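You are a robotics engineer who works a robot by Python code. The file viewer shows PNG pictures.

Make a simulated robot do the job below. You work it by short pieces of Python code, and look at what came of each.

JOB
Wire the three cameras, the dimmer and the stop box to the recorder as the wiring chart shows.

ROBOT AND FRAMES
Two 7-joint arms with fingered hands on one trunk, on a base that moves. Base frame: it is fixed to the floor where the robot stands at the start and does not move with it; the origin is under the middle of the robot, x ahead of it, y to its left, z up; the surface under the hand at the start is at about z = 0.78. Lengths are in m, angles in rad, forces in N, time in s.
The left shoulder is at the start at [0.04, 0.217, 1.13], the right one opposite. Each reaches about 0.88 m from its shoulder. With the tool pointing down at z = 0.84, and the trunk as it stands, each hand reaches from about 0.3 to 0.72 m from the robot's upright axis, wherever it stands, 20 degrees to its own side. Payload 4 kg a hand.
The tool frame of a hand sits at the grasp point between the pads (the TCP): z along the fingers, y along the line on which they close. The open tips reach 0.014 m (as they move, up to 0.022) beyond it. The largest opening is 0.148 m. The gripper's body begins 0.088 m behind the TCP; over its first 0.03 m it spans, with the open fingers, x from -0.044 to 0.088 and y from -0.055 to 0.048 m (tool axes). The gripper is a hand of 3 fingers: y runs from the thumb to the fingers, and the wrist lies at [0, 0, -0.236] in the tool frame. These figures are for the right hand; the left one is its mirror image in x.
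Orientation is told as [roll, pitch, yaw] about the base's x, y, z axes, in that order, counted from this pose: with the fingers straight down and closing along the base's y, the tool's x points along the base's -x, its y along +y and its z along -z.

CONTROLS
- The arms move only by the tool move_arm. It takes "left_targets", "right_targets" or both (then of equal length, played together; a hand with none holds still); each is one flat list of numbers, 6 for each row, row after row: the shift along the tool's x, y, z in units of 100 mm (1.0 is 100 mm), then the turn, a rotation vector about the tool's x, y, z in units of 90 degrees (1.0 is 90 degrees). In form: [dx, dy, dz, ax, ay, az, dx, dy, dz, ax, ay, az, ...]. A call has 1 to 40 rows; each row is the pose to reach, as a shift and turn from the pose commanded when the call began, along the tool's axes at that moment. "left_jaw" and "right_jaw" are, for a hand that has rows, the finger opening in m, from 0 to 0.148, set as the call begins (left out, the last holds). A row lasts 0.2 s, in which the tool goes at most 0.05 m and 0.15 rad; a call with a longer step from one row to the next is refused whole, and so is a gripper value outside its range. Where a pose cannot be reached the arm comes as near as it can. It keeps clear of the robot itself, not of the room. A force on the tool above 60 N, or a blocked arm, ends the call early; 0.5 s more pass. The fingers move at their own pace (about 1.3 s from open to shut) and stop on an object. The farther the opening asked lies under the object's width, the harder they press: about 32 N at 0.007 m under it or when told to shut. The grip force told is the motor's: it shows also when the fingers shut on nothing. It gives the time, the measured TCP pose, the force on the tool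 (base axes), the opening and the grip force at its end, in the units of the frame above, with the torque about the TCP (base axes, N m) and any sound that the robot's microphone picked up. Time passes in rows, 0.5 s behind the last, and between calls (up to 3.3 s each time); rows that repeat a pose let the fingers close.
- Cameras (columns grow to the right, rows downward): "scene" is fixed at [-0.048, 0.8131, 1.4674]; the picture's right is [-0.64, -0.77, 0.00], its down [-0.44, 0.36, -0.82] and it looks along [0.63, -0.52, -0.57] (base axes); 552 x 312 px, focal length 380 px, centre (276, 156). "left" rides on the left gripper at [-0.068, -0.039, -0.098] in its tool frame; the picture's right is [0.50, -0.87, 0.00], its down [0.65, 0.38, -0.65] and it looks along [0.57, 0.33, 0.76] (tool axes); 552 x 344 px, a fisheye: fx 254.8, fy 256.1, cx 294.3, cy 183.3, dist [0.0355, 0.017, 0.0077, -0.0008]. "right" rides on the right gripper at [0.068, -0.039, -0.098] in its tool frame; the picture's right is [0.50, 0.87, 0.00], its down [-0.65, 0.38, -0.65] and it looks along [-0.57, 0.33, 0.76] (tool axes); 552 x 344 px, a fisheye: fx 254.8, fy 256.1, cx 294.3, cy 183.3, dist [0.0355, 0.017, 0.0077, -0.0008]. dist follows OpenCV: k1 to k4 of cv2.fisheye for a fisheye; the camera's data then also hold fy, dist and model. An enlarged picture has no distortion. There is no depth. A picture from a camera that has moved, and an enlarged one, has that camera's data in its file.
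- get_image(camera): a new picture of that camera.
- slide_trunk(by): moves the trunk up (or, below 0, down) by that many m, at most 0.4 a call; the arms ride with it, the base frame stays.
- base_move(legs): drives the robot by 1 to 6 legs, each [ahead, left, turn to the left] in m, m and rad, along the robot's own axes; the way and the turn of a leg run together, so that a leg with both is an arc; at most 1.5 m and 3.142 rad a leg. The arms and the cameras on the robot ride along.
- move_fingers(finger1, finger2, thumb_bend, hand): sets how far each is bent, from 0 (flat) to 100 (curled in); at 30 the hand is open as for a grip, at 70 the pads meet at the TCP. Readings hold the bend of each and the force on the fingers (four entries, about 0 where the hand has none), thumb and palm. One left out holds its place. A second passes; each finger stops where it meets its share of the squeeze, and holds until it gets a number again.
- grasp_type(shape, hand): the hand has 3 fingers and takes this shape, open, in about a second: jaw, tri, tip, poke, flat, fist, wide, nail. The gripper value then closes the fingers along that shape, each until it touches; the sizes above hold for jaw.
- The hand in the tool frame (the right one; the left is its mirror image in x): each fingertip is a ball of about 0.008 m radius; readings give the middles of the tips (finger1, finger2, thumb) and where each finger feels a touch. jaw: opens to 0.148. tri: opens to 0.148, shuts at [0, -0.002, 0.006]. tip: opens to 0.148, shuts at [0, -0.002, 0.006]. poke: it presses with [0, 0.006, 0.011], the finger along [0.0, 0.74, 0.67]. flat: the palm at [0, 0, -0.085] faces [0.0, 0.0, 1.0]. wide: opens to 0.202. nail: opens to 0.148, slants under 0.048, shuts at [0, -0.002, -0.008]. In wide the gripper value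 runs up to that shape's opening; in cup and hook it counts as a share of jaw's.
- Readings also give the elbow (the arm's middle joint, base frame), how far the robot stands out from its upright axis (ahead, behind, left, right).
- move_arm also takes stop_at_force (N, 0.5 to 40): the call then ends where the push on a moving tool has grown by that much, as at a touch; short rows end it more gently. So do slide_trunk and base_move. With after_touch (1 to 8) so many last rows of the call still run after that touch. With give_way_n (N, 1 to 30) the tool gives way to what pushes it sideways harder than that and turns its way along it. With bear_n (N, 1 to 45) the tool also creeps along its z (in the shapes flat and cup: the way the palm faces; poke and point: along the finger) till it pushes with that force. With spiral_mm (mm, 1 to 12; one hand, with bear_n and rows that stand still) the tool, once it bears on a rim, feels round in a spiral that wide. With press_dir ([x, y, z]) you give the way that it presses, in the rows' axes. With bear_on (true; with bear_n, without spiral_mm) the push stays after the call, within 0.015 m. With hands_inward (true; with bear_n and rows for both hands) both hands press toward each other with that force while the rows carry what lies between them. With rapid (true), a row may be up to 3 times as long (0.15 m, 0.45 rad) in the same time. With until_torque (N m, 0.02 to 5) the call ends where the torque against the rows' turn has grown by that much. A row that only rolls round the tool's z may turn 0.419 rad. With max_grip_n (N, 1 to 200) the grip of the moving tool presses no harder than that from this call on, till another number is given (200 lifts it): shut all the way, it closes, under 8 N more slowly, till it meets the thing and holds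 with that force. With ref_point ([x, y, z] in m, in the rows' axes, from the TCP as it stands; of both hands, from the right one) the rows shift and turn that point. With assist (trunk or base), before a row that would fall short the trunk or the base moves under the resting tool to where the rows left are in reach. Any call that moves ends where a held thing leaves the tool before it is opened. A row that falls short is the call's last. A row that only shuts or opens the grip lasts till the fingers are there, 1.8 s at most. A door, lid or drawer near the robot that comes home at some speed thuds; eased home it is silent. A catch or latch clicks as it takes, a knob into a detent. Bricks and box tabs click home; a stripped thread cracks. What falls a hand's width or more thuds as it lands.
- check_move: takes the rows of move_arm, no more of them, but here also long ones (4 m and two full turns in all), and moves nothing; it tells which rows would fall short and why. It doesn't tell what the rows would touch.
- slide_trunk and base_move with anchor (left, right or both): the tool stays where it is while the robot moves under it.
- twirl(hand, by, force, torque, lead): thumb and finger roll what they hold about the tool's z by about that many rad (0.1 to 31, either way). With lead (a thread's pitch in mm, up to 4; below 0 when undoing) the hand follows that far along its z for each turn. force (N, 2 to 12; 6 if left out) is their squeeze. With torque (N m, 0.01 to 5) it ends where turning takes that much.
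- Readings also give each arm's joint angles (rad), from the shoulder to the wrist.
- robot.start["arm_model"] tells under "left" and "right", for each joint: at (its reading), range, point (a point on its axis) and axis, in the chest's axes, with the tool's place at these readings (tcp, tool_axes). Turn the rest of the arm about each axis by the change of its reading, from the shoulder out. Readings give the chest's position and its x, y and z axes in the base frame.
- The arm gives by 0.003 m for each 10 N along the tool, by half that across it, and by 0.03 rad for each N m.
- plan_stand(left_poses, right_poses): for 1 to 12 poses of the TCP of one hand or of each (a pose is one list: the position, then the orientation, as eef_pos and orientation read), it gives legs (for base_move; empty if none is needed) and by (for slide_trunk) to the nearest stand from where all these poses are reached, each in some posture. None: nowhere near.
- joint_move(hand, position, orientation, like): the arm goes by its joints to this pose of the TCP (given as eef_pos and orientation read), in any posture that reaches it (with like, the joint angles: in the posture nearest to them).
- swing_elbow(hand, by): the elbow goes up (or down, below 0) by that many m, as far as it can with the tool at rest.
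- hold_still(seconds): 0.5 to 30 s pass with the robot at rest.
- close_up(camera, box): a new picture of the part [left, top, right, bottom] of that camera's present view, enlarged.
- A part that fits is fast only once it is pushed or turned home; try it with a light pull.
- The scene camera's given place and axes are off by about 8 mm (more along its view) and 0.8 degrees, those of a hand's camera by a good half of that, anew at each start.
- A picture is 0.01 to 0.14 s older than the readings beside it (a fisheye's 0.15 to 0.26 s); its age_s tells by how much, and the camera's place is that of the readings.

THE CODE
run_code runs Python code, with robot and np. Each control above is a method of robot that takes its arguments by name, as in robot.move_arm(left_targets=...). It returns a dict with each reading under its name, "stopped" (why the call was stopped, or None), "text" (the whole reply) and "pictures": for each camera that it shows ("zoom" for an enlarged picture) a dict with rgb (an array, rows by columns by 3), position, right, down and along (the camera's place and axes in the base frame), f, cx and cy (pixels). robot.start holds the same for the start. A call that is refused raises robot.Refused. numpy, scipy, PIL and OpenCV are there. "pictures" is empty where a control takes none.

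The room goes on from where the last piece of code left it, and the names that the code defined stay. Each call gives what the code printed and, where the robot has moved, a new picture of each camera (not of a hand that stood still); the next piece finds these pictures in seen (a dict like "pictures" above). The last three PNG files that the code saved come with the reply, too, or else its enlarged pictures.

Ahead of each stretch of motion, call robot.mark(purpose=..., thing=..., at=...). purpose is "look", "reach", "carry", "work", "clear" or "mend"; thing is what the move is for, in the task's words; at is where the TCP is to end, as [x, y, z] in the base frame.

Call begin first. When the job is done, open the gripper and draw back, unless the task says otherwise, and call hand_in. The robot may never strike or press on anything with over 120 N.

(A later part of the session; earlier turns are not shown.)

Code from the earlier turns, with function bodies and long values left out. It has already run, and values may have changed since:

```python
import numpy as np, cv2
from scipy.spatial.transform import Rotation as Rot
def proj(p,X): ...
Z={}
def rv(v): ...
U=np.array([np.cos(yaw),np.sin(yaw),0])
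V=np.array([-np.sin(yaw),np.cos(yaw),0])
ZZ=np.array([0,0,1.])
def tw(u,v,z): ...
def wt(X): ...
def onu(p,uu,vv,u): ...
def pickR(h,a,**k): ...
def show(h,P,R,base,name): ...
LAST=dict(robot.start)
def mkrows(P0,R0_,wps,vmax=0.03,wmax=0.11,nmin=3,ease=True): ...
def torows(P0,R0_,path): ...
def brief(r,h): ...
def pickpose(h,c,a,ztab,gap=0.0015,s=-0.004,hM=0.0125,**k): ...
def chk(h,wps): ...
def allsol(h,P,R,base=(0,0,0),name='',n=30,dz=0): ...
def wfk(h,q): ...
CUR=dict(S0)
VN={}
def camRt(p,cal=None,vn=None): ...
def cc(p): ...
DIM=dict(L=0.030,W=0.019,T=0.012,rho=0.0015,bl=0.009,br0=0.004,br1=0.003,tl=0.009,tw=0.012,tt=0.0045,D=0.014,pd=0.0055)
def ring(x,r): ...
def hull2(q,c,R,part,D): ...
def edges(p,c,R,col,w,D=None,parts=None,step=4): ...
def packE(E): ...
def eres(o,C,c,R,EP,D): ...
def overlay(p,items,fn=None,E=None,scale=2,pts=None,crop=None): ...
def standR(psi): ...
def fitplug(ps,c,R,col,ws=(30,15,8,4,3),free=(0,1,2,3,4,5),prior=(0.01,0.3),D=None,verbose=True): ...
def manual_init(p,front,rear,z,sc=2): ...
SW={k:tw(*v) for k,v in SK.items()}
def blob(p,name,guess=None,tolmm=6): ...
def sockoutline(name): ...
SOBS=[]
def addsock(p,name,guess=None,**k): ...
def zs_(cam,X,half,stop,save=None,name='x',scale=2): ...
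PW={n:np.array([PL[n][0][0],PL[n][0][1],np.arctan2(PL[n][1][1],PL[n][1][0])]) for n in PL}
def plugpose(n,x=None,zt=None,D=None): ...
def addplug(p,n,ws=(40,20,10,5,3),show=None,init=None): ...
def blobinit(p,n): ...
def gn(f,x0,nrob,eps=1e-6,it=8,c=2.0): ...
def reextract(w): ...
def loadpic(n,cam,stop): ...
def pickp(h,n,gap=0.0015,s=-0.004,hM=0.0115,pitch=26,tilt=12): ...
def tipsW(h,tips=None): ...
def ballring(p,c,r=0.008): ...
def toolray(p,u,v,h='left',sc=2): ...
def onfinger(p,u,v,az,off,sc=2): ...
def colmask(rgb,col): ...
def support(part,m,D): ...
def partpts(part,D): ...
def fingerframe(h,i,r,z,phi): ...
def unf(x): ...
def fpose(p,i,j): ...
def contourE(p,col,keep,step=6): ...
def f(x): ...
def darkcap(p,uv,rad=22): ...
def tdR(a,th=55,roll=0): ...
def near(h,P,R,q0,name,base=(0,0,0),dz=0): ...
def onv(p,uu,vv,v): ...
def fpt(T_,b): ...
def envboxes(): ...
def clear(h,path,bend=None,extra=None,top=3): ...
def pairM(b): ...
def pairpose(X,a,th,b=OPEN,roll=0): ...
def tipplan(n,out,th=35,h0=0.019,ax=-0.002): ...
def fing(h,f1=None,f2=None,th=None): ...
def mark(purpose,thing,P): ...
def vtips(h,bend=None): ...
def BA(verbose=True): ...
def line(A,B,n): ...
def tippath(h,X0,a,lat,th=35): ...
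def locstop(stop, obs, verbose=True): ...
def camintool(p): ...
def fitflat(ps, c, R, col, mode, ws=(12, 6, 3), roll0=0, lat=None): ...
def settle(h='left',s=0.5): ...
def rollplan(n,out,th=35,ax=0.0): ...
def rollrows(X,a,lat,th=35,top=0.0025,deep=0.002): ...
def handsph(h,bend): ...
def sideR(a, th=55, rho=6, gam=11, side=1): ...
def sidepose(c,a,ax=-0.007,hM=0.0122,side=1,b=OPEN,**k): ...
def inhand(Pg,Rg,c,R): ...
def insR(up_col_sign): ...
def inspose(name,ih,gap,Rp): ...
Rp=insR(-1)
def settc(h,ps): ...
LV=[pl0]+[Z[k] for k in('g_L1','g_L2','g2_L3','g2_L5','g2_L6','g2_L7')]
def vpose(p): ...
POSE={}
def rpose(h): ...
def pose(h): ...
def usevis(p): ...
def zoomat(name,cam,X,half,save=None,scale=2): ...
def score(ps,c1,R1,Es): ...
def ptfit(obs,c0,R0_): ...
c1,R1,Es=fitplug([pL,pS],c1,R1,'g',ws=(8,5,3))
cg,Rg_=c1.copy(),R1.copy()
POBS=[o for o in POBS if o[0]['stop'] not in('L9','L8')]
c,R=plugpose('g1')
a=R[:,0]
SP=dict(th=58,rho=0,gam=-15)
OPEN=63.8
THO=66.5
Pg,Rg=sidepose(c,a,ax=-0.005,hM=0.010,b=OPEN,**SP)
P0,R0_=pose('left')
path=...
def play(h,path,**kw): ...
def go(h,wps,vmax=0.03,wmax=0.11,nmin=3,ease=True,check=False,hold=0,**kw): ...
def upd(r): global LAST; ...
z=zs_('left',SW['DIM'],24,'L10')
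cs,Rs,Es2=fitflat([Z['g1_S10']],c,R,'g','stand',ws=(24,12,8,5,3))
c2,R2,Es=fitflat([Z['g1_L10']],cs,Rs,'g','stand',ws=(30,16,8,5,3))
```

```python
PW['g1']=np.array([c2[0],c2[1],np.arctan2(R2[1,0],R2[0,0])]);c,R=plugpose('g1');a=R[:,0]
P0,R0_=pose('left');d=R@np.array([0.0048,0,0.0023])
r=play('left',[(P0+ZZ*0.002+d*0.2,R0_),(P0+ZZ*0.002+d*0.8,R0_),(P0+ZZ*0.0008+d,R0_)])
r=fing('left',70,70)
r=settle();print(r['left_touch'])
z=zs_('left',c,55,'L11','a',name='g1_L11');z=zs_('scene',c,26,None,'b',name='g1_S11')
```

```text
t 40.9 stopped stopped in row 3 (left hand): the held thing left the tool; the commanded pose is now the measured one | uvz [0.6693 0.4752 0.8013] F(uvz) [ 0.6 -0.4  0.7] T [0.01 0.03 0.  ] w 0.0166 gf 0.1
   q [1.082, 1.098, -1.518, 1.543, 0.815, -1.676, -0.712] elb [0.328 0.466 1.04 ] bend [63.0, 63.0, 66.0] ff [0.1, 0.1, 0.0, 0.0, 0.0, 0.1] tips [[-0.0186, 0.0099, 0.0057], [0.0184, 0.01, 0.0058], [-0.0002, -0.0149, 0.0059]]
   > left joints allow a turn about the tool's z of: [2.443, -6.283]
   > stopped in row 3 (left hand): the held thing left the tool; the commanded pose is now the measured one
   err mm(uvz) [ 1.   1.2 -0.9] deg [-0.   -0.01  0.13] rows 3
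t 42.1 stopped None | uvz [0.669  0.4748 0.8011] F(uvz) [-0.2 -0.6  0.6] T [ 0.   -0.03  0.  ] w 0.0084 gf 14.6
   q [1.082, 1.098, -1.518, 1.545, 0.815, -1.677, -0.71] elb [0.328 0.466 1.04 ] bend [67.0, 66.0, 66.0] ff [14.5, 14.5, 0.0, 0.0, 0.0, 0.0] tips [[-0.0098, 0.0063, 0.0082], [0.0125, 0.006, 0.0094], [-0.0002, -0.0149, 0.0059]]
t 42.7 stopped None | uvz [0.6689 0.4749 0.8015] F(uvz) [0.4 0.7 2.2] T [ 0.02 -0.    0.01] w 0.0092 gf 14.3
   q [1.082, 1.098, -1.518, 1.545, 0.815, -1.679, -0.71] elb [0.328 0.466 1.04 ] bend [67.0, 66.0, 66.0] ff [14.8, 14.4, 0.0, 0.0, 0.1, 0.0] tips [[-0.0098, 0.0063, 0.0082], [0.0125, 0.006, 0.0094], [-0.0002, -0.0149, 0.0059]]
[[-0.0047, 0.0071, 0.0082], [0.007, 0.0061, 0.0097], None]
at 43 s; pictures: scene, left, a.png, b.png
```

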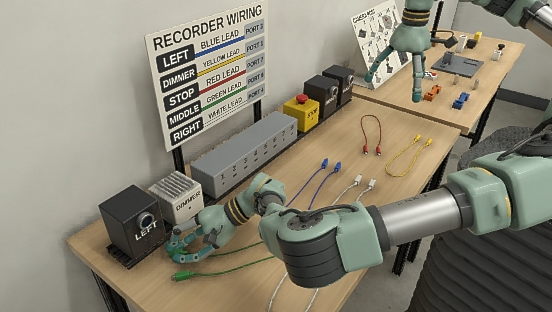

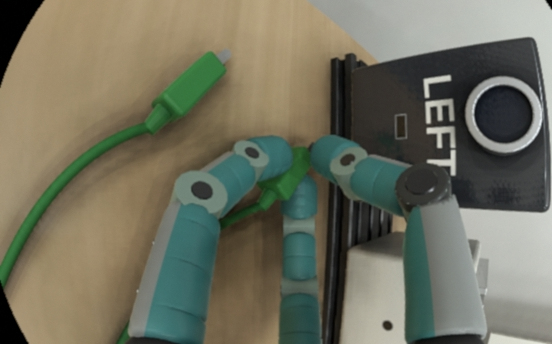

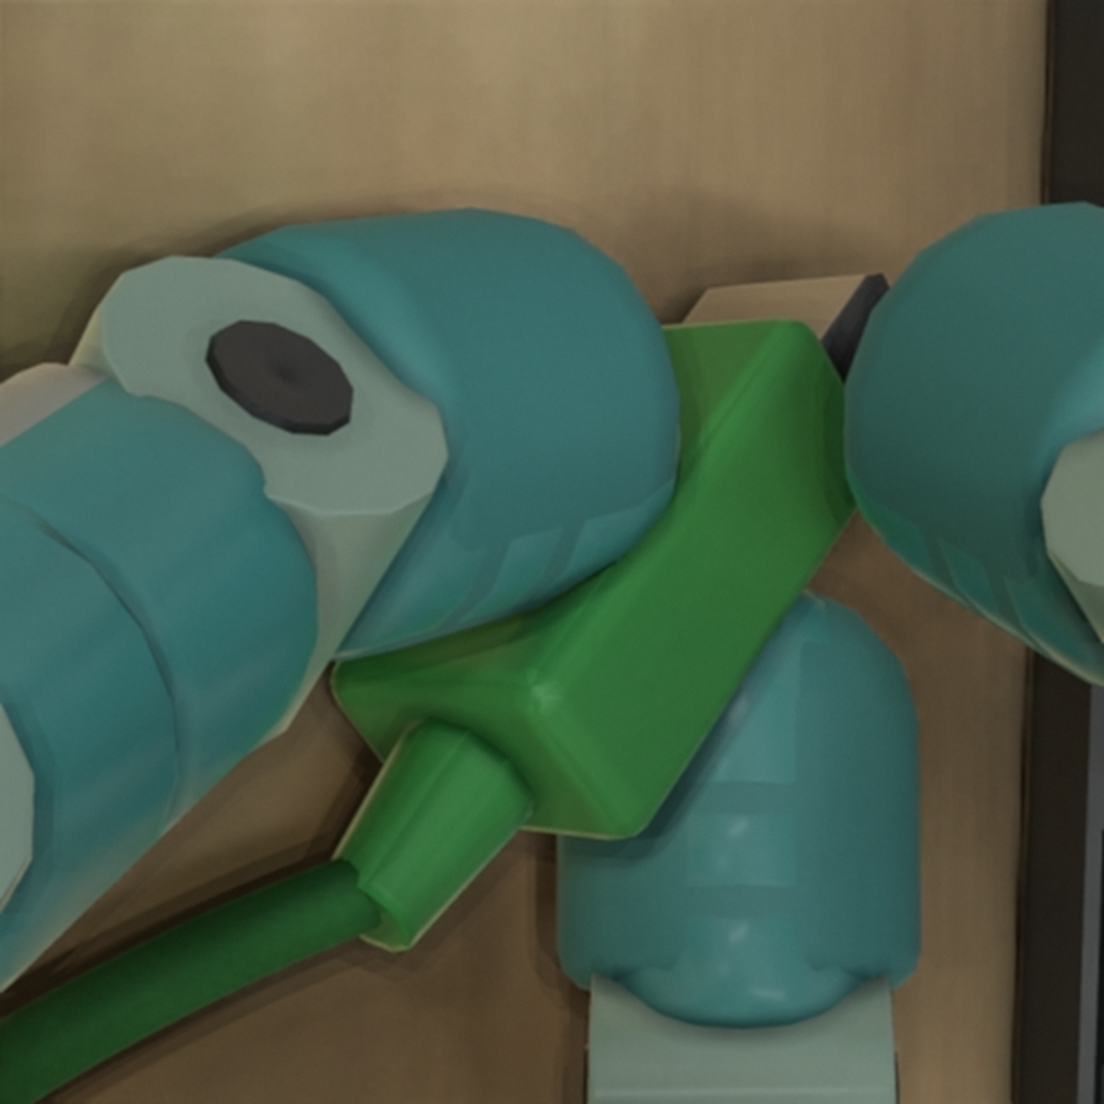

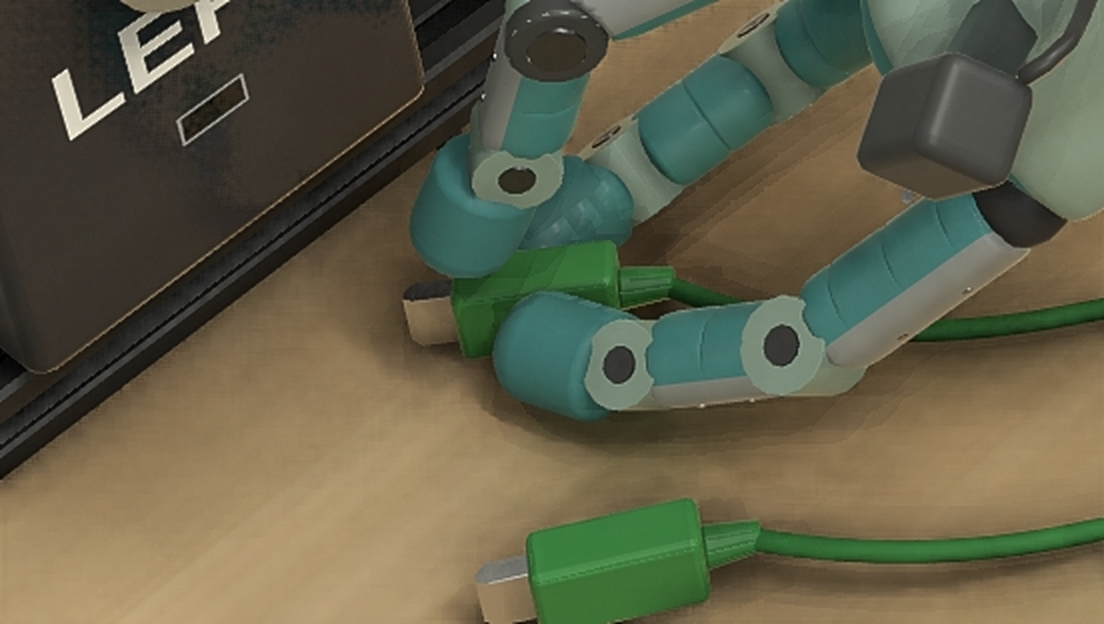

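```python
pL,pS=Z['g1_L11'],Z['g1_S11']
z=zs_('left',SW['LEFT'],28,'L11');addsock(z,'LEFT')
z=zs_('left',SW['DIM'],20,'L11');addsock(z,'DIM')
BA(verbose=False);print(VN['L11']);usevis(pL)
c1,R1=ptfit([(pL,(-25.1,0,0),(372,893)),(pL,(-14.4,7.9,-5.4),(540,694)),(pL,(-14.4,7.9,5.4),(632,828)),(pL,(-14.4,-7.9,-5.4),(338,675)),(pL,(14.4,7.9,-5.4),(795,328)),(pL,(24,5,-1.2),(870,274)),
  (pS,(-25.1,0,0),(672,284)),(pS,(14.4,7.9,-5.4),(456,305)),(pS,(14.4,-7.9,-5.4),(466,352)),(pS,(-14.4,7.9,5.4),(613,245))],c,R)
c1,R1,Es=fitplug([pL,pS],c1,R1,'g',ws=(8,5,3))
def report(h,c1,R1):
    P0,R0_=pose(h);ih=inhand(P0,R0_,c1,R1);print('in hand mm',(ih[0]*1000).round(1),'axis',ih[1][:,0].round(3),'thick',ih[1][:,2].round(3))
    print('touch in plug',[None if t is None else (ih[1].T@(np.array(t)-ih[0])*1000).round(1) for t in LAST.get(h+'_touch',[])])
    return ih
print('shift',R.T@(c1-c)*1000,'rot',np.degrees(Rot.from_matrix(R.T@R1).as_rotvec()))
ih=report('left',c1,R1)
overlay(pL,[(c1,R1,'g')],'a',Es[0]);_=overlay(pS,[(c1,R1,'g')],'b',Es[1])
Pi,Ri=inspose(6,ih,-0.009,Rp);print(wt(Ri[:,2]),wt(Ri[:,0]));clear('left',[(Pi,Ri)],[66.5,66.5,70],top=3)
```

```text
sock LEFT left (array([279.7, 328.5]), array([-17.5,  20.5]))
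  sock DIM left (array([291.4, 305.5]), array([-16.7,  15.1]))
[ 0.0003 -0.0004 -0.0003  0.0035  0.0033 -0.001 ]
  visual-read tcp mm [-0.4 -1.5  0.7] [-0.08 -0.07 -0.04]
  ptfit res 2.57
  fit n [149, 45] med px 0.65 sd(mm,deg) [0.09 0.14 0.09 0.39 0.2  0.26]
shift [ 3.305  -0.2519 -0.7612] rot [-2.5121 11.8981  1.249 ]
in hand mm [ 1.1  8.6 14.2] axis [ 0.06  -0.541  0.839] thick [ 0.997 -0.009 -0.077]
touch in plug [array([-4.6,  4.8, -5.3]), array([-2.1,  4.2,  6.3]), None]
[0.8369 0.542  0.0766] [ 0.0596  0.049  -0.997 ]
   clearance mm: [('table', np.float64(-15.8), 'wrist', 0), ('rec', np.float64(-0.7), 'thtip', 0), ('rail', np.float64(8.4), 'f2dist', 0)]
at 43 s; pictures: a.png, b.png
```

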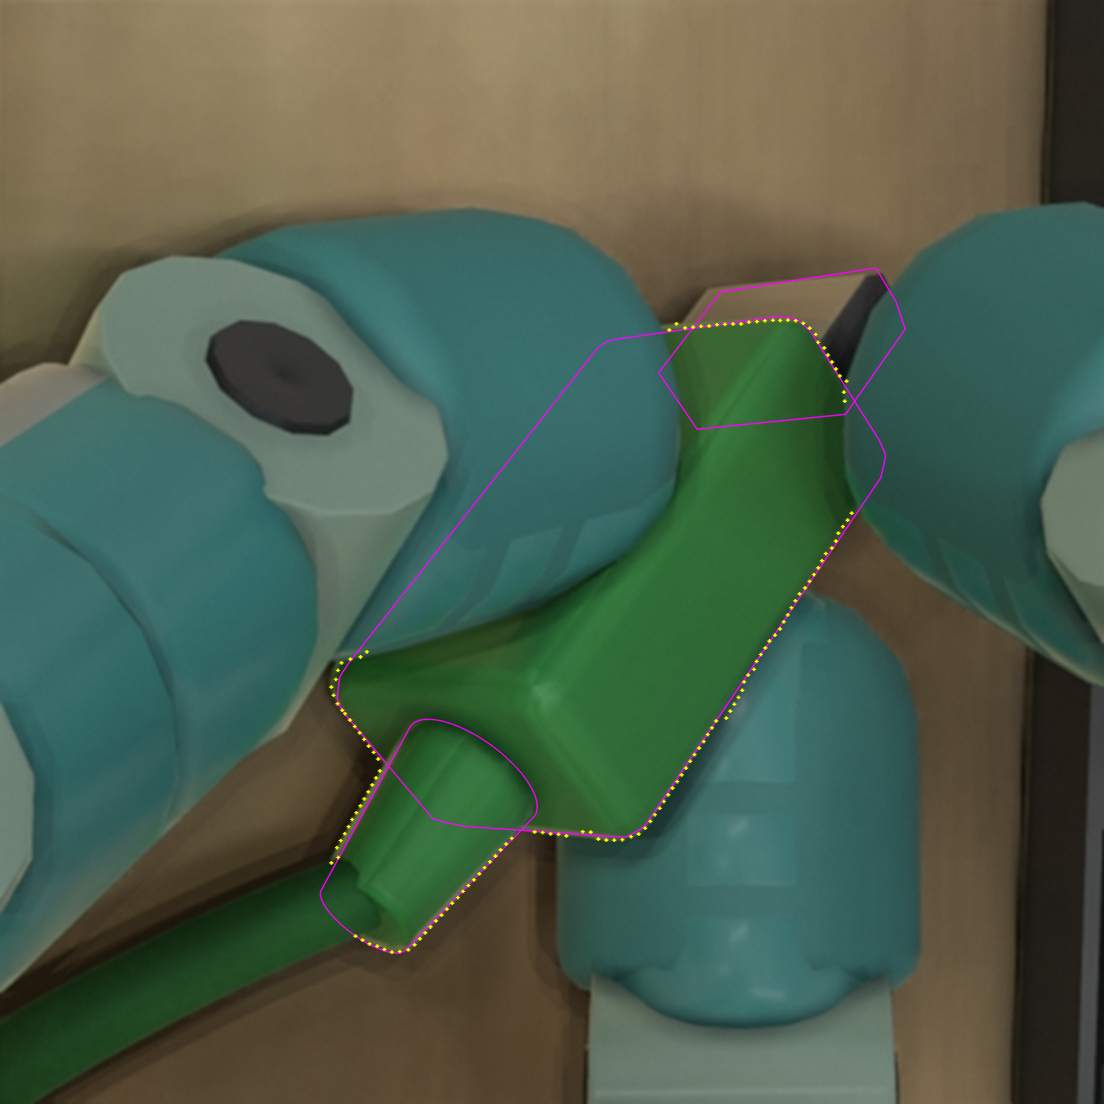

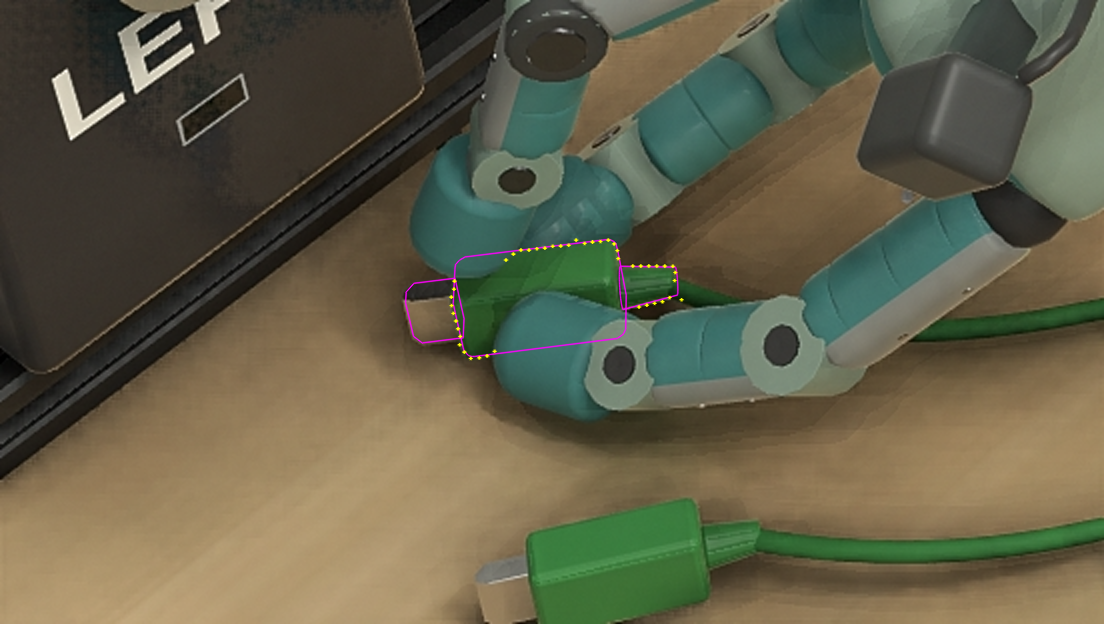

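```python
def inspose(name,ih,gap,Rp,beta=0,yawm=0,off=(0,0)):
    Rw=rv(ZZ*np.radians(yawm))@rv(V*np.radians(beta))@Rp
    tip=SW[name]-U*gap+V*off[0]+ZZ*off[1];cw=tip-Rw[:,0]*(DIM['L']/2+DIM['tl']);Rt=Rw@ih[1].T;return cw-Rt@ih[0],Rt
Rp=insR(-1)
for be in(8,10,12):
    Pi,Ri=inspose(6,ih,-0.009,Rp,be);print(be,wt(Ri[:,2]));clear('left',[(Pi,Ri)],[66.5,66.5,72.5],top=3)
Ppre,Rpre=inspose(6,ih,0.03,Rp,13,off=(0,0.008))
P0,R0_=pose('left')
def slerp(Ra,Rb,t): return Ra@rv(Rot.from_matrix(Ra.T@Rb).as_rotvec()*t)
wps=[(P0+ZZ*0.03-U*0.008,R0_),(tw(0.63,0.38,0.89),slerp(R0_,Rpre,0.25)),(tw(0.63,0.2,0.895),slerp(R0_,Rpre,0.7)),(Ppre+ZZ*0.015-U*0.008+V*0.03,Rpre),(Ppre,Rpre)]
path=go('left',wps,vmax=0.028,wmax=0.1,check=True);clear('left',path,[66.5,66.5,72.5],top=4)
q=np.array(LAST['left_joint angles'])
for P_,R_ in path[::4]+[path[-1]]: q=near('left',P_,R_,q,str(wt(P_).round(2)))
```

```text
8 [ 0.8415  0.5387 -0.0409]
   clearance mm: [('rec', np.float64(2.0), 'thtip', 0), ('table', np.float64(12.6), 'f2pip', 0), ('rail', np.float64(13.3), 'f2tip', 0)]
10 [ 0.8396  0.5387 -0.0703]
   clearance mm: [('rec', np.float64(1.9), 'thtip', 0), ('rail', np.float64(14.4), 'f2tip', 0), ('table', np.float64(15.3), 'f2pip', 0)]
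12 [ 0.8366  0.5387 -0.0995]
   clearance mm: [('rec', np.float64(1.7), 'thtip', 0), ('rail', np.float64(15.5), 'f2tip', 0), ('table', np.float64(18.0), 'f2pip', 0)]
25 rows: every row is in reach
left fingertips at the last pose, as now bent (base frame): [[0.636, 0.198, 0.858], [0.633, 0.199, 0.836], [0.648, 0.182, 0.846]]
   clearance mm: [('table', np.float64(9.5), 'f2tip', 0), ('rail', np.float64(18.1), 'f2tip', 0), ('LEFT', np.float64(30.1), 'f2tip', 0), ('dim', np.float64(35.3), 'f2dip', 0)]
[0.67 0.47 0.81] left [ 1.09  1.1  -1.52  1.55  0.83 -1.69 -0.71] elb [0.33 0.47 1.04] m 0.96
[0.65 0.44 0.87] left [ 1.16  1.11 -1.5   1.77  0.99 -2.04 -0.73] elb [0.33 0.47 1.06] m 0.74
[0.62 0.35 0.89] left [ 1.16  0.95 -1.53  1.91  1.26 -2.62 -0.67] elb [0.37 0.42 1.04] m 0.25
[0.62 0.27 0.89] left [ 1.48  0.7  -2.06  1.89  1.69 -2.86 -0.43] elb [0.43 0.34 1.09] m 0.00
[0.63 0.19 0.89] left [ 1.57  0.42 -2.26  1.81  1.84 -2.86 -0.59] elb [0.45 0.25 1.11] m 0.00
[0.64 0.1  0.87] left [ 1.43  0.27 -2.16  1.63  1.66 -2.86 -1.13] elb [0.45 0.19 1.07] m 0.00
[0.66 0.03 0.85] left [ 1.34  0.11 -2.11  1.36  1.39 -2.61 -1.48] elb [0.44 0.14 1.03] m 0.26
[0.66 0.03 0.85] left [ 1.34  0.11 -2.11  1.36  1.39 -2.61 -1.48] elb [0.44 0.14 1.03] m 0.26
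at 43 s; pictures: scene
```

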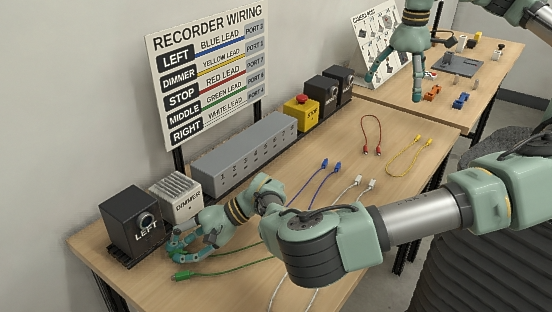

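```python
Rmid=rv(ZZ*np.radians(-10))@Rpre
wps=[(P0+ZZ*0.03-U*0.006,R0_),(tw(0.655,0.39,0.885),slerp(R0_,Rmid,0.55)),(tw(0.655,0.23,0.895),Rmid),(Ppre+ZZ*0.015-U*0.004+V*0.035,slerp(Rmid,Rpre,0.8)),(Ppre,Rpre)]
path=go('left',wps,vmax=0.028,wmax=0.11,check=True);clear('left',path,[66.5,66.5,72.5],top=4)
q=np.array(LAST['left_joint angles'])
for P_,R_ in path[::4]+[path[-1]]: q=near('left',P_,R_,q,str(wt(P_).round(2)))
mark('carry','green lead, first plug: to port 6',inspose(6,ih,-0.009,Rp,10)[0])
r=fing('left',th=72.5);print(r['left_touch'])
r=play('left',path+[path[-1]]);print(r.get('left_touch'))
```

```text
30 rows: every row is in reach
left fingertips at the last pose, as now bent (base frame): [[0.636, 0.198, 0.858], [0.633, 0.199, 0.836], [0.648, 0.182, 0.846]]
   clearance mm: [('table', np.float64(10.0), 'f2tip', 0), ('rail', np.float64(17.7), 'f2tip', 0), ('LEFT', np.float64(29.7), 'f2tip', 0), ('LEFTlens', np.float64(32.9), 'thdip', 3)]
[0.67 0.47 0.81] left [ 1.09  1.1  -1.52  1.55  0.83 -1.69 -0.72] elb [0.33 0.47 1.04] m 0.96
[0.66 0.46 0.85] left [ 1.14  1.13 -1.51  1.67  0.89 -1.85 -0.78] elb [0.33 0.47 1.06] m 0.85
[0.66 0.43 0.88] left [ 1.17  1.09 -1.62  1.77  0.79 -2.04 -1.02] elb [0.34 0.46 1.05] m 0.75
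[0.65 0.39 0.89] left [ 1.21  1.05 -1.76  1.86  0.7  -2.14 -1.33] elb [0.35 0.45 1.05] m 0.65
[0.65 0.32 0.89] left [ 1.31  0.98 -1.95  1.95  0.61 -2.17 -1.7 ] elb [0.37 0.43 1.06] m 0.56
[0.65 0.23 0.89] left [ 1.34  0.82 -1.99  1.97  0.7  -2.31 -1.91] elb [0.4  0.38 1.06] m 0.54
[0.65 0.13 0.88] left [ 1.12  0.52 -1.68  1.77  0.88 -2.64 -1.87] elb [0.41 0.29 0.98] m 0.22
[0.66 0.04 0.85] left [ 1.07  0.22 -1.62  1.4   0.9  -2.67 -1.84] elb [0.41 0.18 0.95] m 0.19
[0.66 0.03 0.85] left [ 1.07  0.2  -1.63  1.36  0.9  -2.66 -1.84] elb [0.41 0.17 0.95] m 0.20
t 44.1 stopped None | uvz [0.6684 0.4757 0.8014] F(uvz) [-1.1  0.2  1.5] T [0.02 0.01 0.01] w 0.0012 gf 7.1
   q [1.082, 1.098, -1.518, 1.545, 0.815, -1.679, -0.71] elb [0.328 0.466 1.04 ] bend [67.0, 67.0, 69.0] ff [7.5, 5.6, 0.0, 0.0, 2.4, 0.1] tips [[-0.0132, 0.0025, 0.0072], [0.0091, 0.0089, 0.0071], [0.0004, -0.0061, 0.0029]]
[[-0.0087, 0.0034, 0.0068], [0.0036, 0.0072, 0.0071], [-0.0008, 0.0001, 0.0067]]
t 51.1 stopped None | uvz [0.6605 0.0357 0.8484] F(uvz) [-1.2  0.5  0.3] T [ 0.    0.02 -0.03] w 0.0 gf 8.0
   q [1.066, 0.215, -1.611, 1.407, 0.92, -2.712, -1.812] elb [0.409 0.173 0.95 ] bend [67.0, 66.0, 71.0] ff [6.2, 5.9, 0.1, 0.1, 2.7, 0.0] tips [[-0.0121, 0.0045, 0.0069], [0.0097, 0.0083, 0.0066], [0.0, -0.0037, 0.0031]]
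   > left joints allow a turn about the tool's z of: [1.571, -5.061]
   err mm(uvz) [ 1.4 -0.6  0.2] deg [ 0.27 -0.18 -0.18] rows 31
[[-0.0068, 0.0053, 0.0073], [0.0052, 0.0084, 0.0086], [-0.0007, 0.0009, 0.0073]]
at 51 s; pictures: scene, left
```

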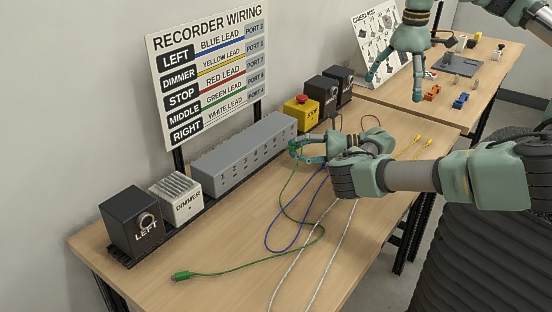

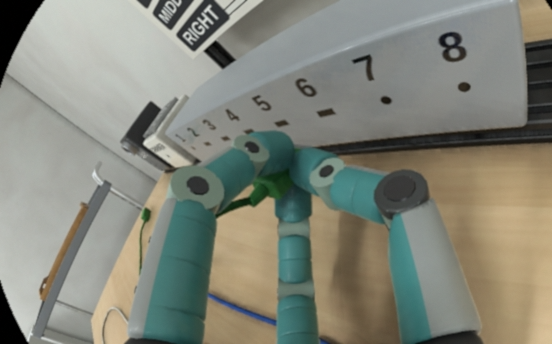

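```python
r=settle();print(r['left_touch'])
CUR['right']=robot.get_image(camera='right')['pictures']['right']
P0,R0_=pose('left');cg=R0_@ih[0]+P0
z=zs_('left',cg,55,'L12','a',name='g1_L12');z=zs_('scene',cg,26,None,'b',name='g1_S12');z=zs_('right',cg,28,'R12','c',name='g1_R12')
```

```text
t 51.6 stopped None | uvz [0.6593 0.0367 0.8475] F(uvz) [ 0.1 -0.8 -1.1] T [ 0.    0.01 -0.04] w 0.0 gf 7.6
   q [1.065, 0.216, -1.611, 1.408, 0.92, -2.714, -1.812] elb [0.411 0.179 0.949] bend [67.0, 66.0, 71.0] ff [6.3, 5.9, 0.0, 0.0, 2.7, 0.0] tips [[-0.0121, 0.0045, 0.0069], [0.0097, 0.0083, 0.0066], [0.0, -0.0037, 0.0031]]
[[-0.0077, 0.0043, 0.0066], [0.0052, 0.0079, 0.0077], [-0.0007, 0.001, 0.0063]]
at 52 s; pictures: scene, a.png, b.png, c.png
```

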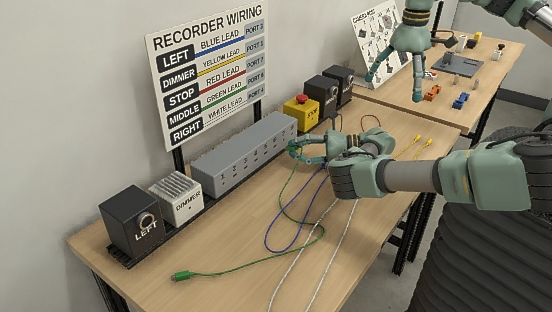

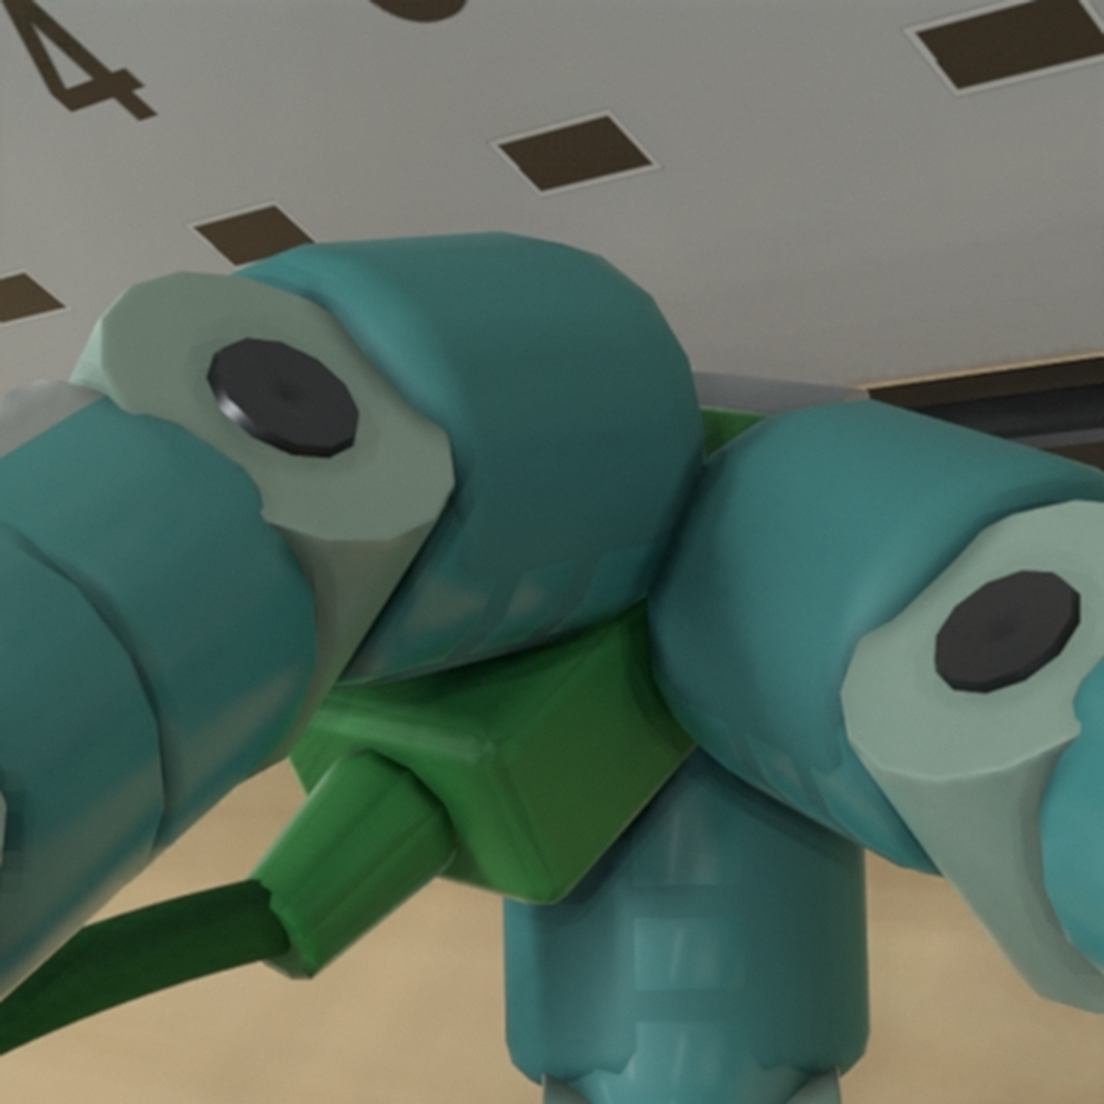

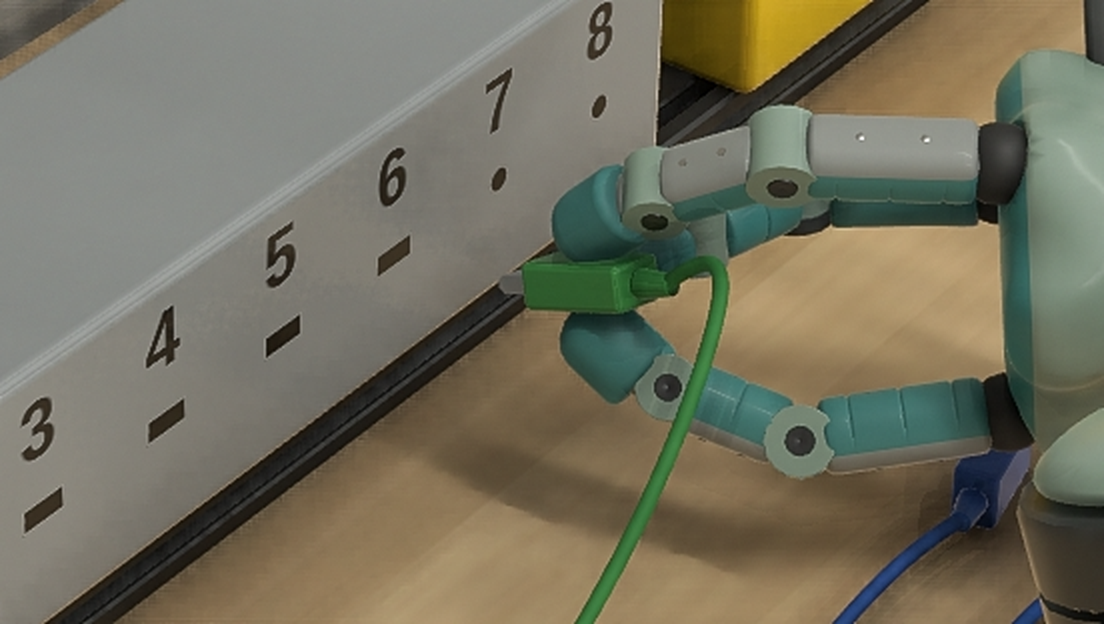

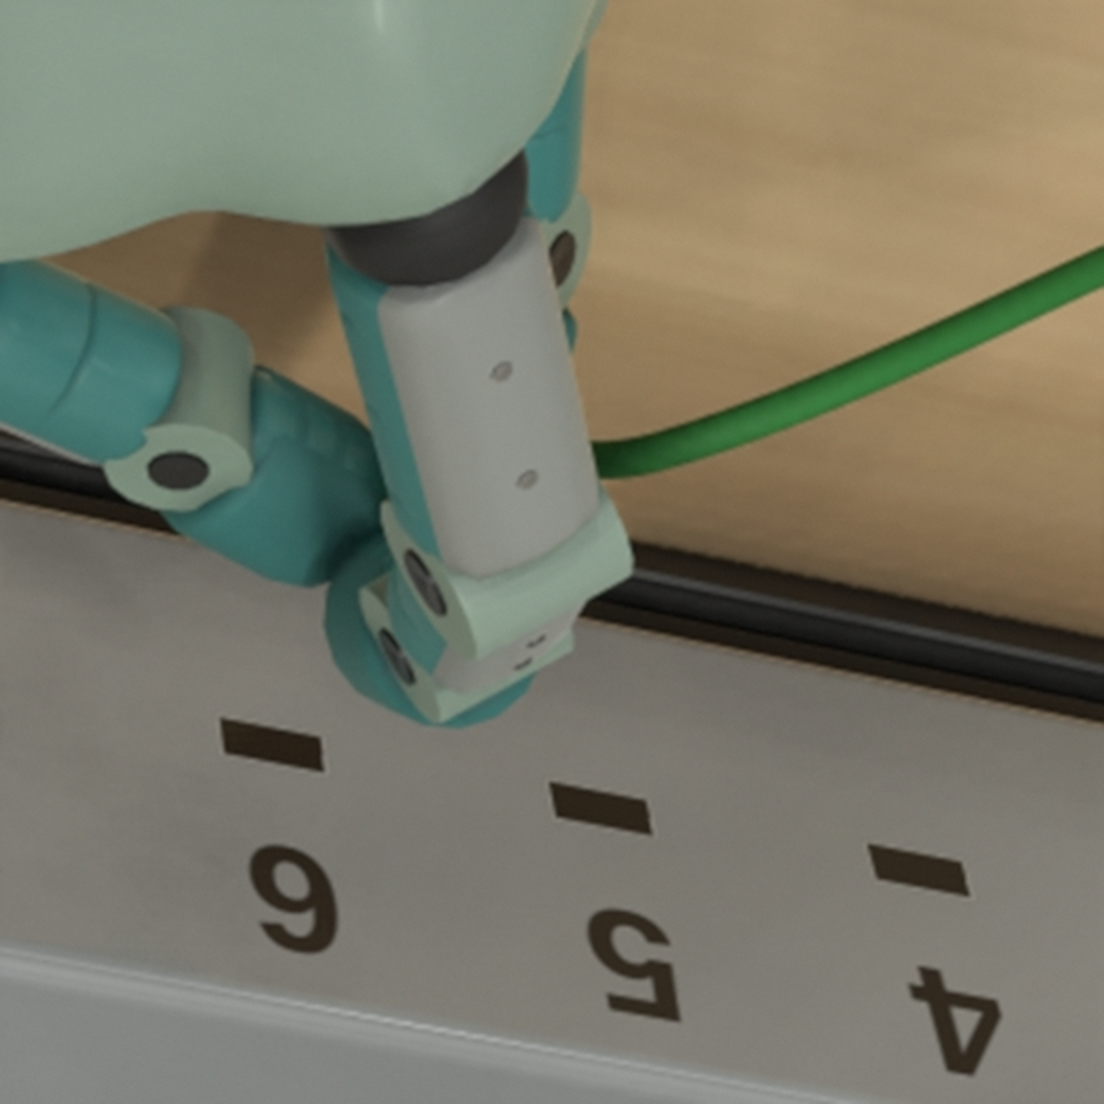

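```python
def socks(cam,stop,names,half=22,tol=6):
    for k in names:
        pp=proj(CUR[cam],SW[k])[0];H,W=CUR[cam]['rgb'].shape[:2]
        if not(8<pp[0]<W-8 and 8<pp[1]<H-8): continue
        z=zs_(cam,SW[k],half,stop);b=blob(z,k,tolmm=tol)
        if b is not None: SOBS.append((z,k,b))
        print('  s',k,None if b is None else (b-proj(cc(z),SW[k])[0]).round(1),end='')
    print()
socks('left','L12',[5,6,7,8]);socks('right','R12',[3,4,5,6,7,'STOP'],half=25)
for k in(3,4,5,6,7,8): addsock(Z['g1_S12'],k,tolmm=4)
BA();pL,pS=Z['g1_L12'],Z['g1_S12'];usevis(pL)
P0,R0_=pose('left')
c1,R1=ptfit([(pL,(-25.1,0,0),(285,925)),(pL,(-14.4,7.9,-5.4),(487,750)),(pL,(-14.4,7.9,5.4),(550,895)),(pL,(24,5,-1.2),(862,390)),
  (pS,(-25.1,0,0),(672,283)),(pS,(14.4,-7.9,-5.4),(524,272)),(pS,(14.4,-7.9,5.4),(529,305)),(pS,(-14.4,-7.9,5.4),(623,309)),(pS,(-14.4,-7.9,-5.4),(618,277))],R0_@ih[0]+P0,R0_@ih[1])
c1,R1,Es=fitplug([pL,pS],c1,R1,'g',ws=(8,5,3))
ih=report('left',c1,R1)
def rel(name,c1,R1,Rp):
    tip=c1+R1[:,0]*(DIM['L']/2+DIM['tl']);e=np.degrees(Rot.from_matrix(R1@Rp.T).as_rotvec())
    print('tip - socket (u,v,z) mm',(wt(tip-SW[name])*1000).round(2),' roll/pitch/yaw deg',wt(e).round(1));return wt(tip-SW[name])
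rel(6,c1,R1,Rp)
overlay(pL,[(c1,R1,'g')],'a',Es[0],pts=[np.vstack([sockoutline(k)]) for k in(5,6)]);_=overlay(pS,[(c1,R1,'g')],'b',Es[1],pts=[sockoutline(6)])
for be in(0,5,10):
    Pi,Ri=inspose(6,ih,-0.009,Rp,be);print(be,wt(Ri[:,2]));clear('left',[(Pi,Ri)],[66.5,66.5,72.5],top=3)
```

```text
s 5 [-22.7   7.1]  s 6 [-30.9   8.7]  s 7 [-51.8  13.2]  s 8 [-79.5  19.2]
  s 3 [2.6 3.7]  s 4 [2.5 3.7]  s 5 [2.4 3.9]  s 6 [2.  4.1]  s 7 [1.9 4.3]  s STOP [0.7 4.8]
  sock 3 scene (array([ 21.2, 254.6]), array([-0.2,  0.1]))
  sock 4 scene (array([ 82.8, 209.9]), array([-0.1,  0.1]))
  sock 5 scene (array([141.1, 167.6]), array([0. , 0.1]))
  sock 6 scene (array([196.5, 127.3]), array([ 0.2, -0.1]))
  sock 7 scene (array([248.9,  89.2]), array([ 0.2, -0. ]))
  sock 8 scene (array([299. ,  52.8]), array([ 0.3, -0.1]))
scene [-1.9 -0.7  4.7] [-0.28 -0.06 -0.18] sd [1.9 2.5 1.1]
left [-2.  -2.5  0.8] [-0.12 -0.09  0.2 ] sd [0.3 0.4 0.5]
right [ 5.5  1.7 -6. ] [ 0.13  0.21 -0.  ] sd [1.4 1.3 1. ]
row yaw 13.45 u 0.7200 z 0.8346 table 0.7792 sd [0.0013 0.0006 0.0005 0.0005]
{'LEFT': [0.7201, 0.5075, 0.8347], 'DIM': [0.7201, 0.3869, 0.8346], 1: [0.72, 0.2701, 0.8346], 3: [0.72, 0.182, 0.8346], 4: [0.72, 0.1379, 0.8346], 6: [0.72, 0.0497, 0.8346], 7: [0.72, 0.0057, 0.8346], 'STOP': [0.7201, -0.1554, 0.8346], 'MID': [0.72, -0.2762, 0.8345], 'RIGHT': [0.7201, -0.3968, 0.8346], 2: [0.72, 0.2261, 0.8346], 5: [0.72, 0.0938, 0.8346], 8: [0.72, -0.0384, 0.8346]}
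{}
sock rms 0.47 max 2.87 plug [('g1_old', 'l', 0.77), ('g2', 'l', 0.35), ('g1_old', 's', 0.32), ('g2', 's', 0.2), ('b1', 'r', 0.23), ('b2', 'r', 0.21), ('b1', 's', 0.16), ('w1', 'r', 0.16), ('w2', 'r', 0.15), ('r1', 'r', 0.24), ('r2', 'r', 0.27), ('g1_old', 'l', 0.25), ('g2', 'l', 0.28), ('g2', 'l', 0.66), ('g2', 'l', 0.4), ('g2', 'l', 0.52), ('g2', 'l', 0.46), ('g2', 'l', 0.53), ('g2', 'l', 0.41)]
{'L6': ([-0.3, -0.2, 0.1], [0.14, 0.1, 0.14]), 'L7': ([0.7, 0.1, -0.8], [0.13, -0.16, 0.13]), 'L8': ([-0.2, 0.3, 0.2], [-0.14, -0.11, 0.03]), 'L9': ([-0.3, 0.2, 0.2], [-0.14, -0.2, -0.01]), 'R0': ([0.1, 0.0, -0.3], [-0.02, 0.11, -0.04]), 'R12': ([0.0, -0.0, 0.2], [0.07, -0.03, 0.04])}
  visual-read tcp mm [-2.4 -3.7 -0.1] [-0.11 -0.03  0.02]
  ptfit res 3.89
  fit n [98, 43] med px 0.47 sd(mm,deg) [0.08 0.12 0.08 0.41 0.16 0.27]
in hand mm [-2.   9.9 12.3] axis [ 0.201 -0.515  0.833] thick [ 0.976  0.183 -0.122]
touch in plug [array([-3. ,  7.3, -5.9]), array([-1.4,  4.8,  7.2]), array([-0.2, 10.8,  0.4])]
tip - socket (u,v,z) mm [-35.24  -2.02   6.12]  roll/pitch/yaw deg [ 8.  21.  -0.1]
0 [0.8338 0.5385 0.1217]
   clearance mm: [('table', np.float64(-28.0), 'wrist', 0), ('rec', np.float64(-0.1), 'thtip', 0), ('rail', np.float64(2.2), 'f2dist', 0)]
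5 [0.8412 0.5385 0.0485]
   clearance mm: [('table', np.float64(-8.2), 'wrist', 0), ('rec', np.float64(-0.2), 'thtip', 0), ('rail', np.float64(5.5), 'f2dist', 0)]
10 [ 0.8423  0.5385 -0.025 ]
   clearance mm: [('rec', np.float64(-0.5), 'thtip', 0), ('table', np.float64(7.2), 'f2pip', 0), ('rail', np.float64(8.8), 'f2dist', 0)]
at 52 s; pictures: a.png, b.png
```

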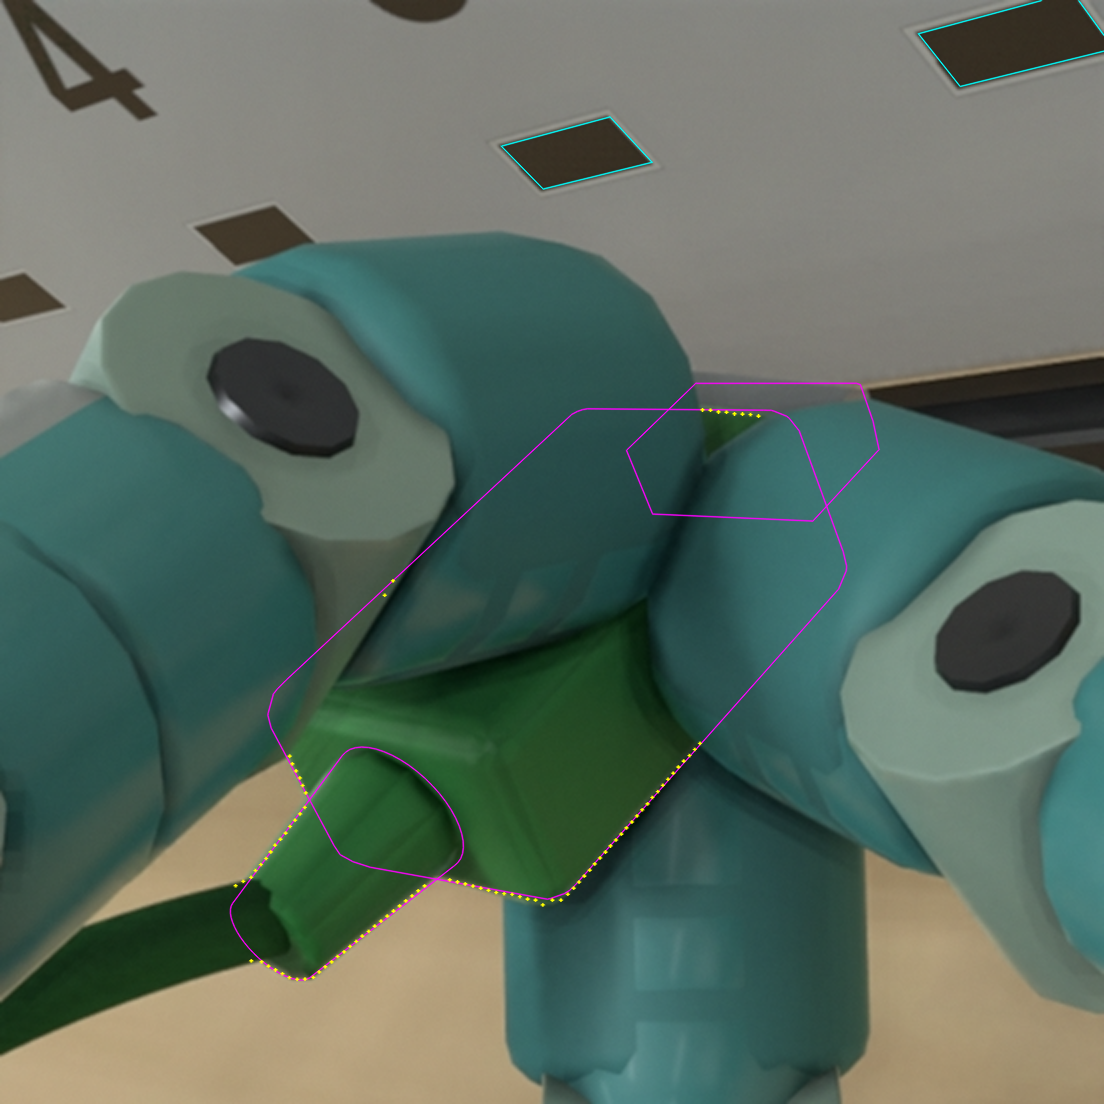

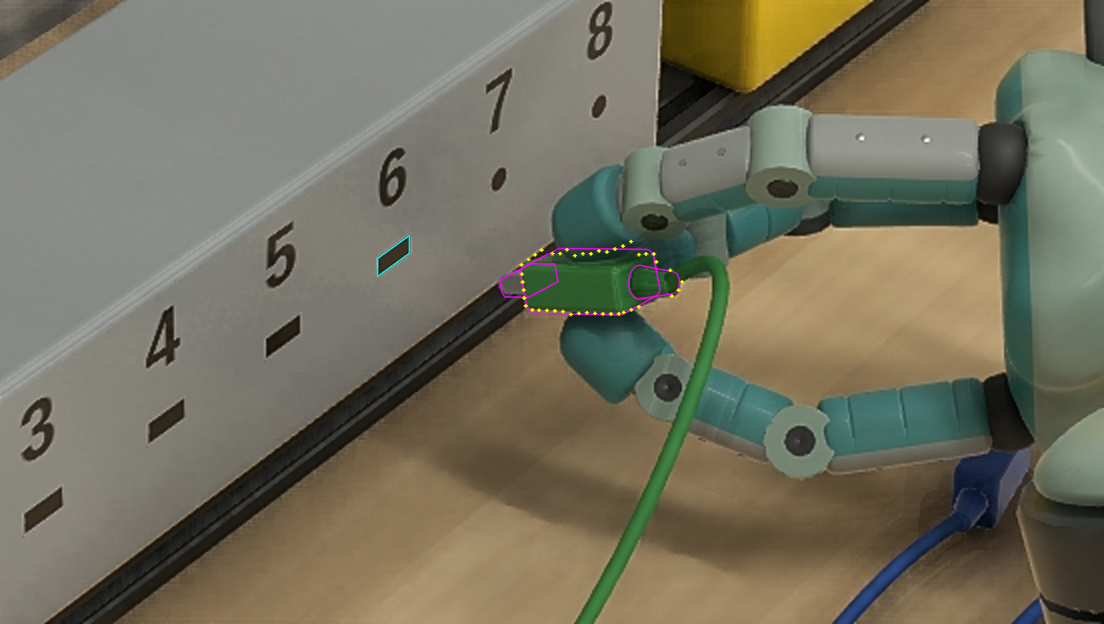

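```python
settc('left',LV+[Z[k] for k in('g1_L10','g1_L11','g1_L12')])
mark('mend','green lead, first plug: firm up the pinch',pose('left')[0])
r=fing('left',th=68);print(r['left_touch'])
```

```text
left [-70.1678 -38.2395 -94.2367]
t 52.5 stopped None | uvz [0.6593 0.036  0.8475] F(uvz) [ 0.5  0.2 -0.3] T [ 0.02 -0.01  0.01] w 0.0 gf 6.1
   q [1.065, 0.216, -1.611, 1.408, 0.92, -2.714, -1.812] elb [0.412 0.178 0.949] bend [70.0, 65.0, 67.0] ff [5.2, 5.4, 0.0, 0.0, 0.7, 0.0] tips [[-0.0092, 0.0007, 0.0045], [0.0129, 0.0091, 0.0066], [-0.0001, -0.0121, 0.0055]]
[[-0.0036, 0.0023, 0.0066], [0.0076, 0.0064, 0.007], [-0.0014, -0.0058, 0.0067]]
at 53 s; pictures: scene
```

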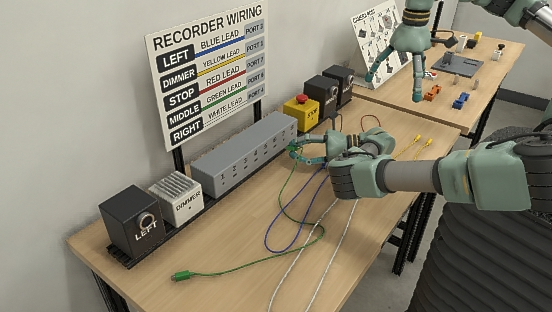

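```python
r=fing('left',70,70,64);print(r['left_touch'])
r=settle();print(r['left_touch'])
```

```text
t 53.4 stopped None | uvz [0.6593 0.0359 0.8475] F(uvz) [-0.6 -0.5 -0.2] T [0.   0.01 0.  ] w 0.0182 gf 5.6
   q [1.065, 0.216, -1.611, 1.408, 0.92, -2.714, -1.812] elb [0.406 0.176 0.951] bend [68.0, 71.0, 64.0] ff [5.4, 5.7, 0.0, 0.0, 0.1, 0.0] tips [[-0.0029, 0.015, 0.0077], [0.0093, -0.0056, 0.0063], [0.0001, -0.018, 0.0058]]
[[0.0005, 0.0098, 0.0074], [0.0085, 0.0016, 0.0047], None]
t 54.0 stopped None | uvz [0.6593 0.0359 0.8475] F(uvz) [-0.4 -0.4  0.3] T [ 0.01 -0.02  0.01] w 0.0174 gf 5.8
   q [1.065, 0.216, -1.611, 1.408, 0.92, -2.714, -1.812] elb [0.408 0.174 0.95 ] bend [68.0, 71.0, 64.0] ff [5.7, 5.9, 0.0, 0.1, 0.0, 0.0] tips [[-0.0029, 0.0138, 0.0075], [0.0087, -0.0056, 0.0066], [0.0001, -0.018, 0.0058]]
[[-0.0003, 0.0104, 0.0071], [0.0085, -0.0004, 0.0045], None]
at 54 s; pictures: scene, left
```

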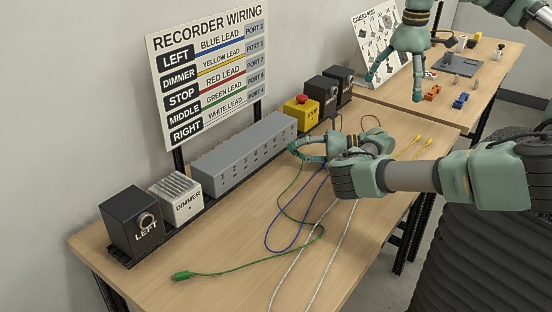

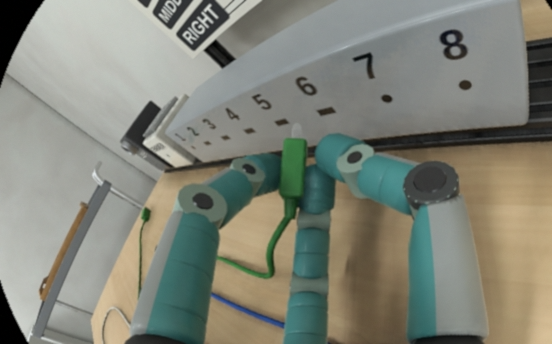

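```python
P0,R0_=pose('left');cg=R0_@ih[0]+P0
z=zs_('left',cg,62,'L12','a',name='g1_L13');z=zs_('scene',cg,26,None,'b',name='g1_S13');z=zs_('right',cg,28,'R12','c',name='g1_R13')
```

```text
at 54 s; pictures: a.png, b.png, c.png
```

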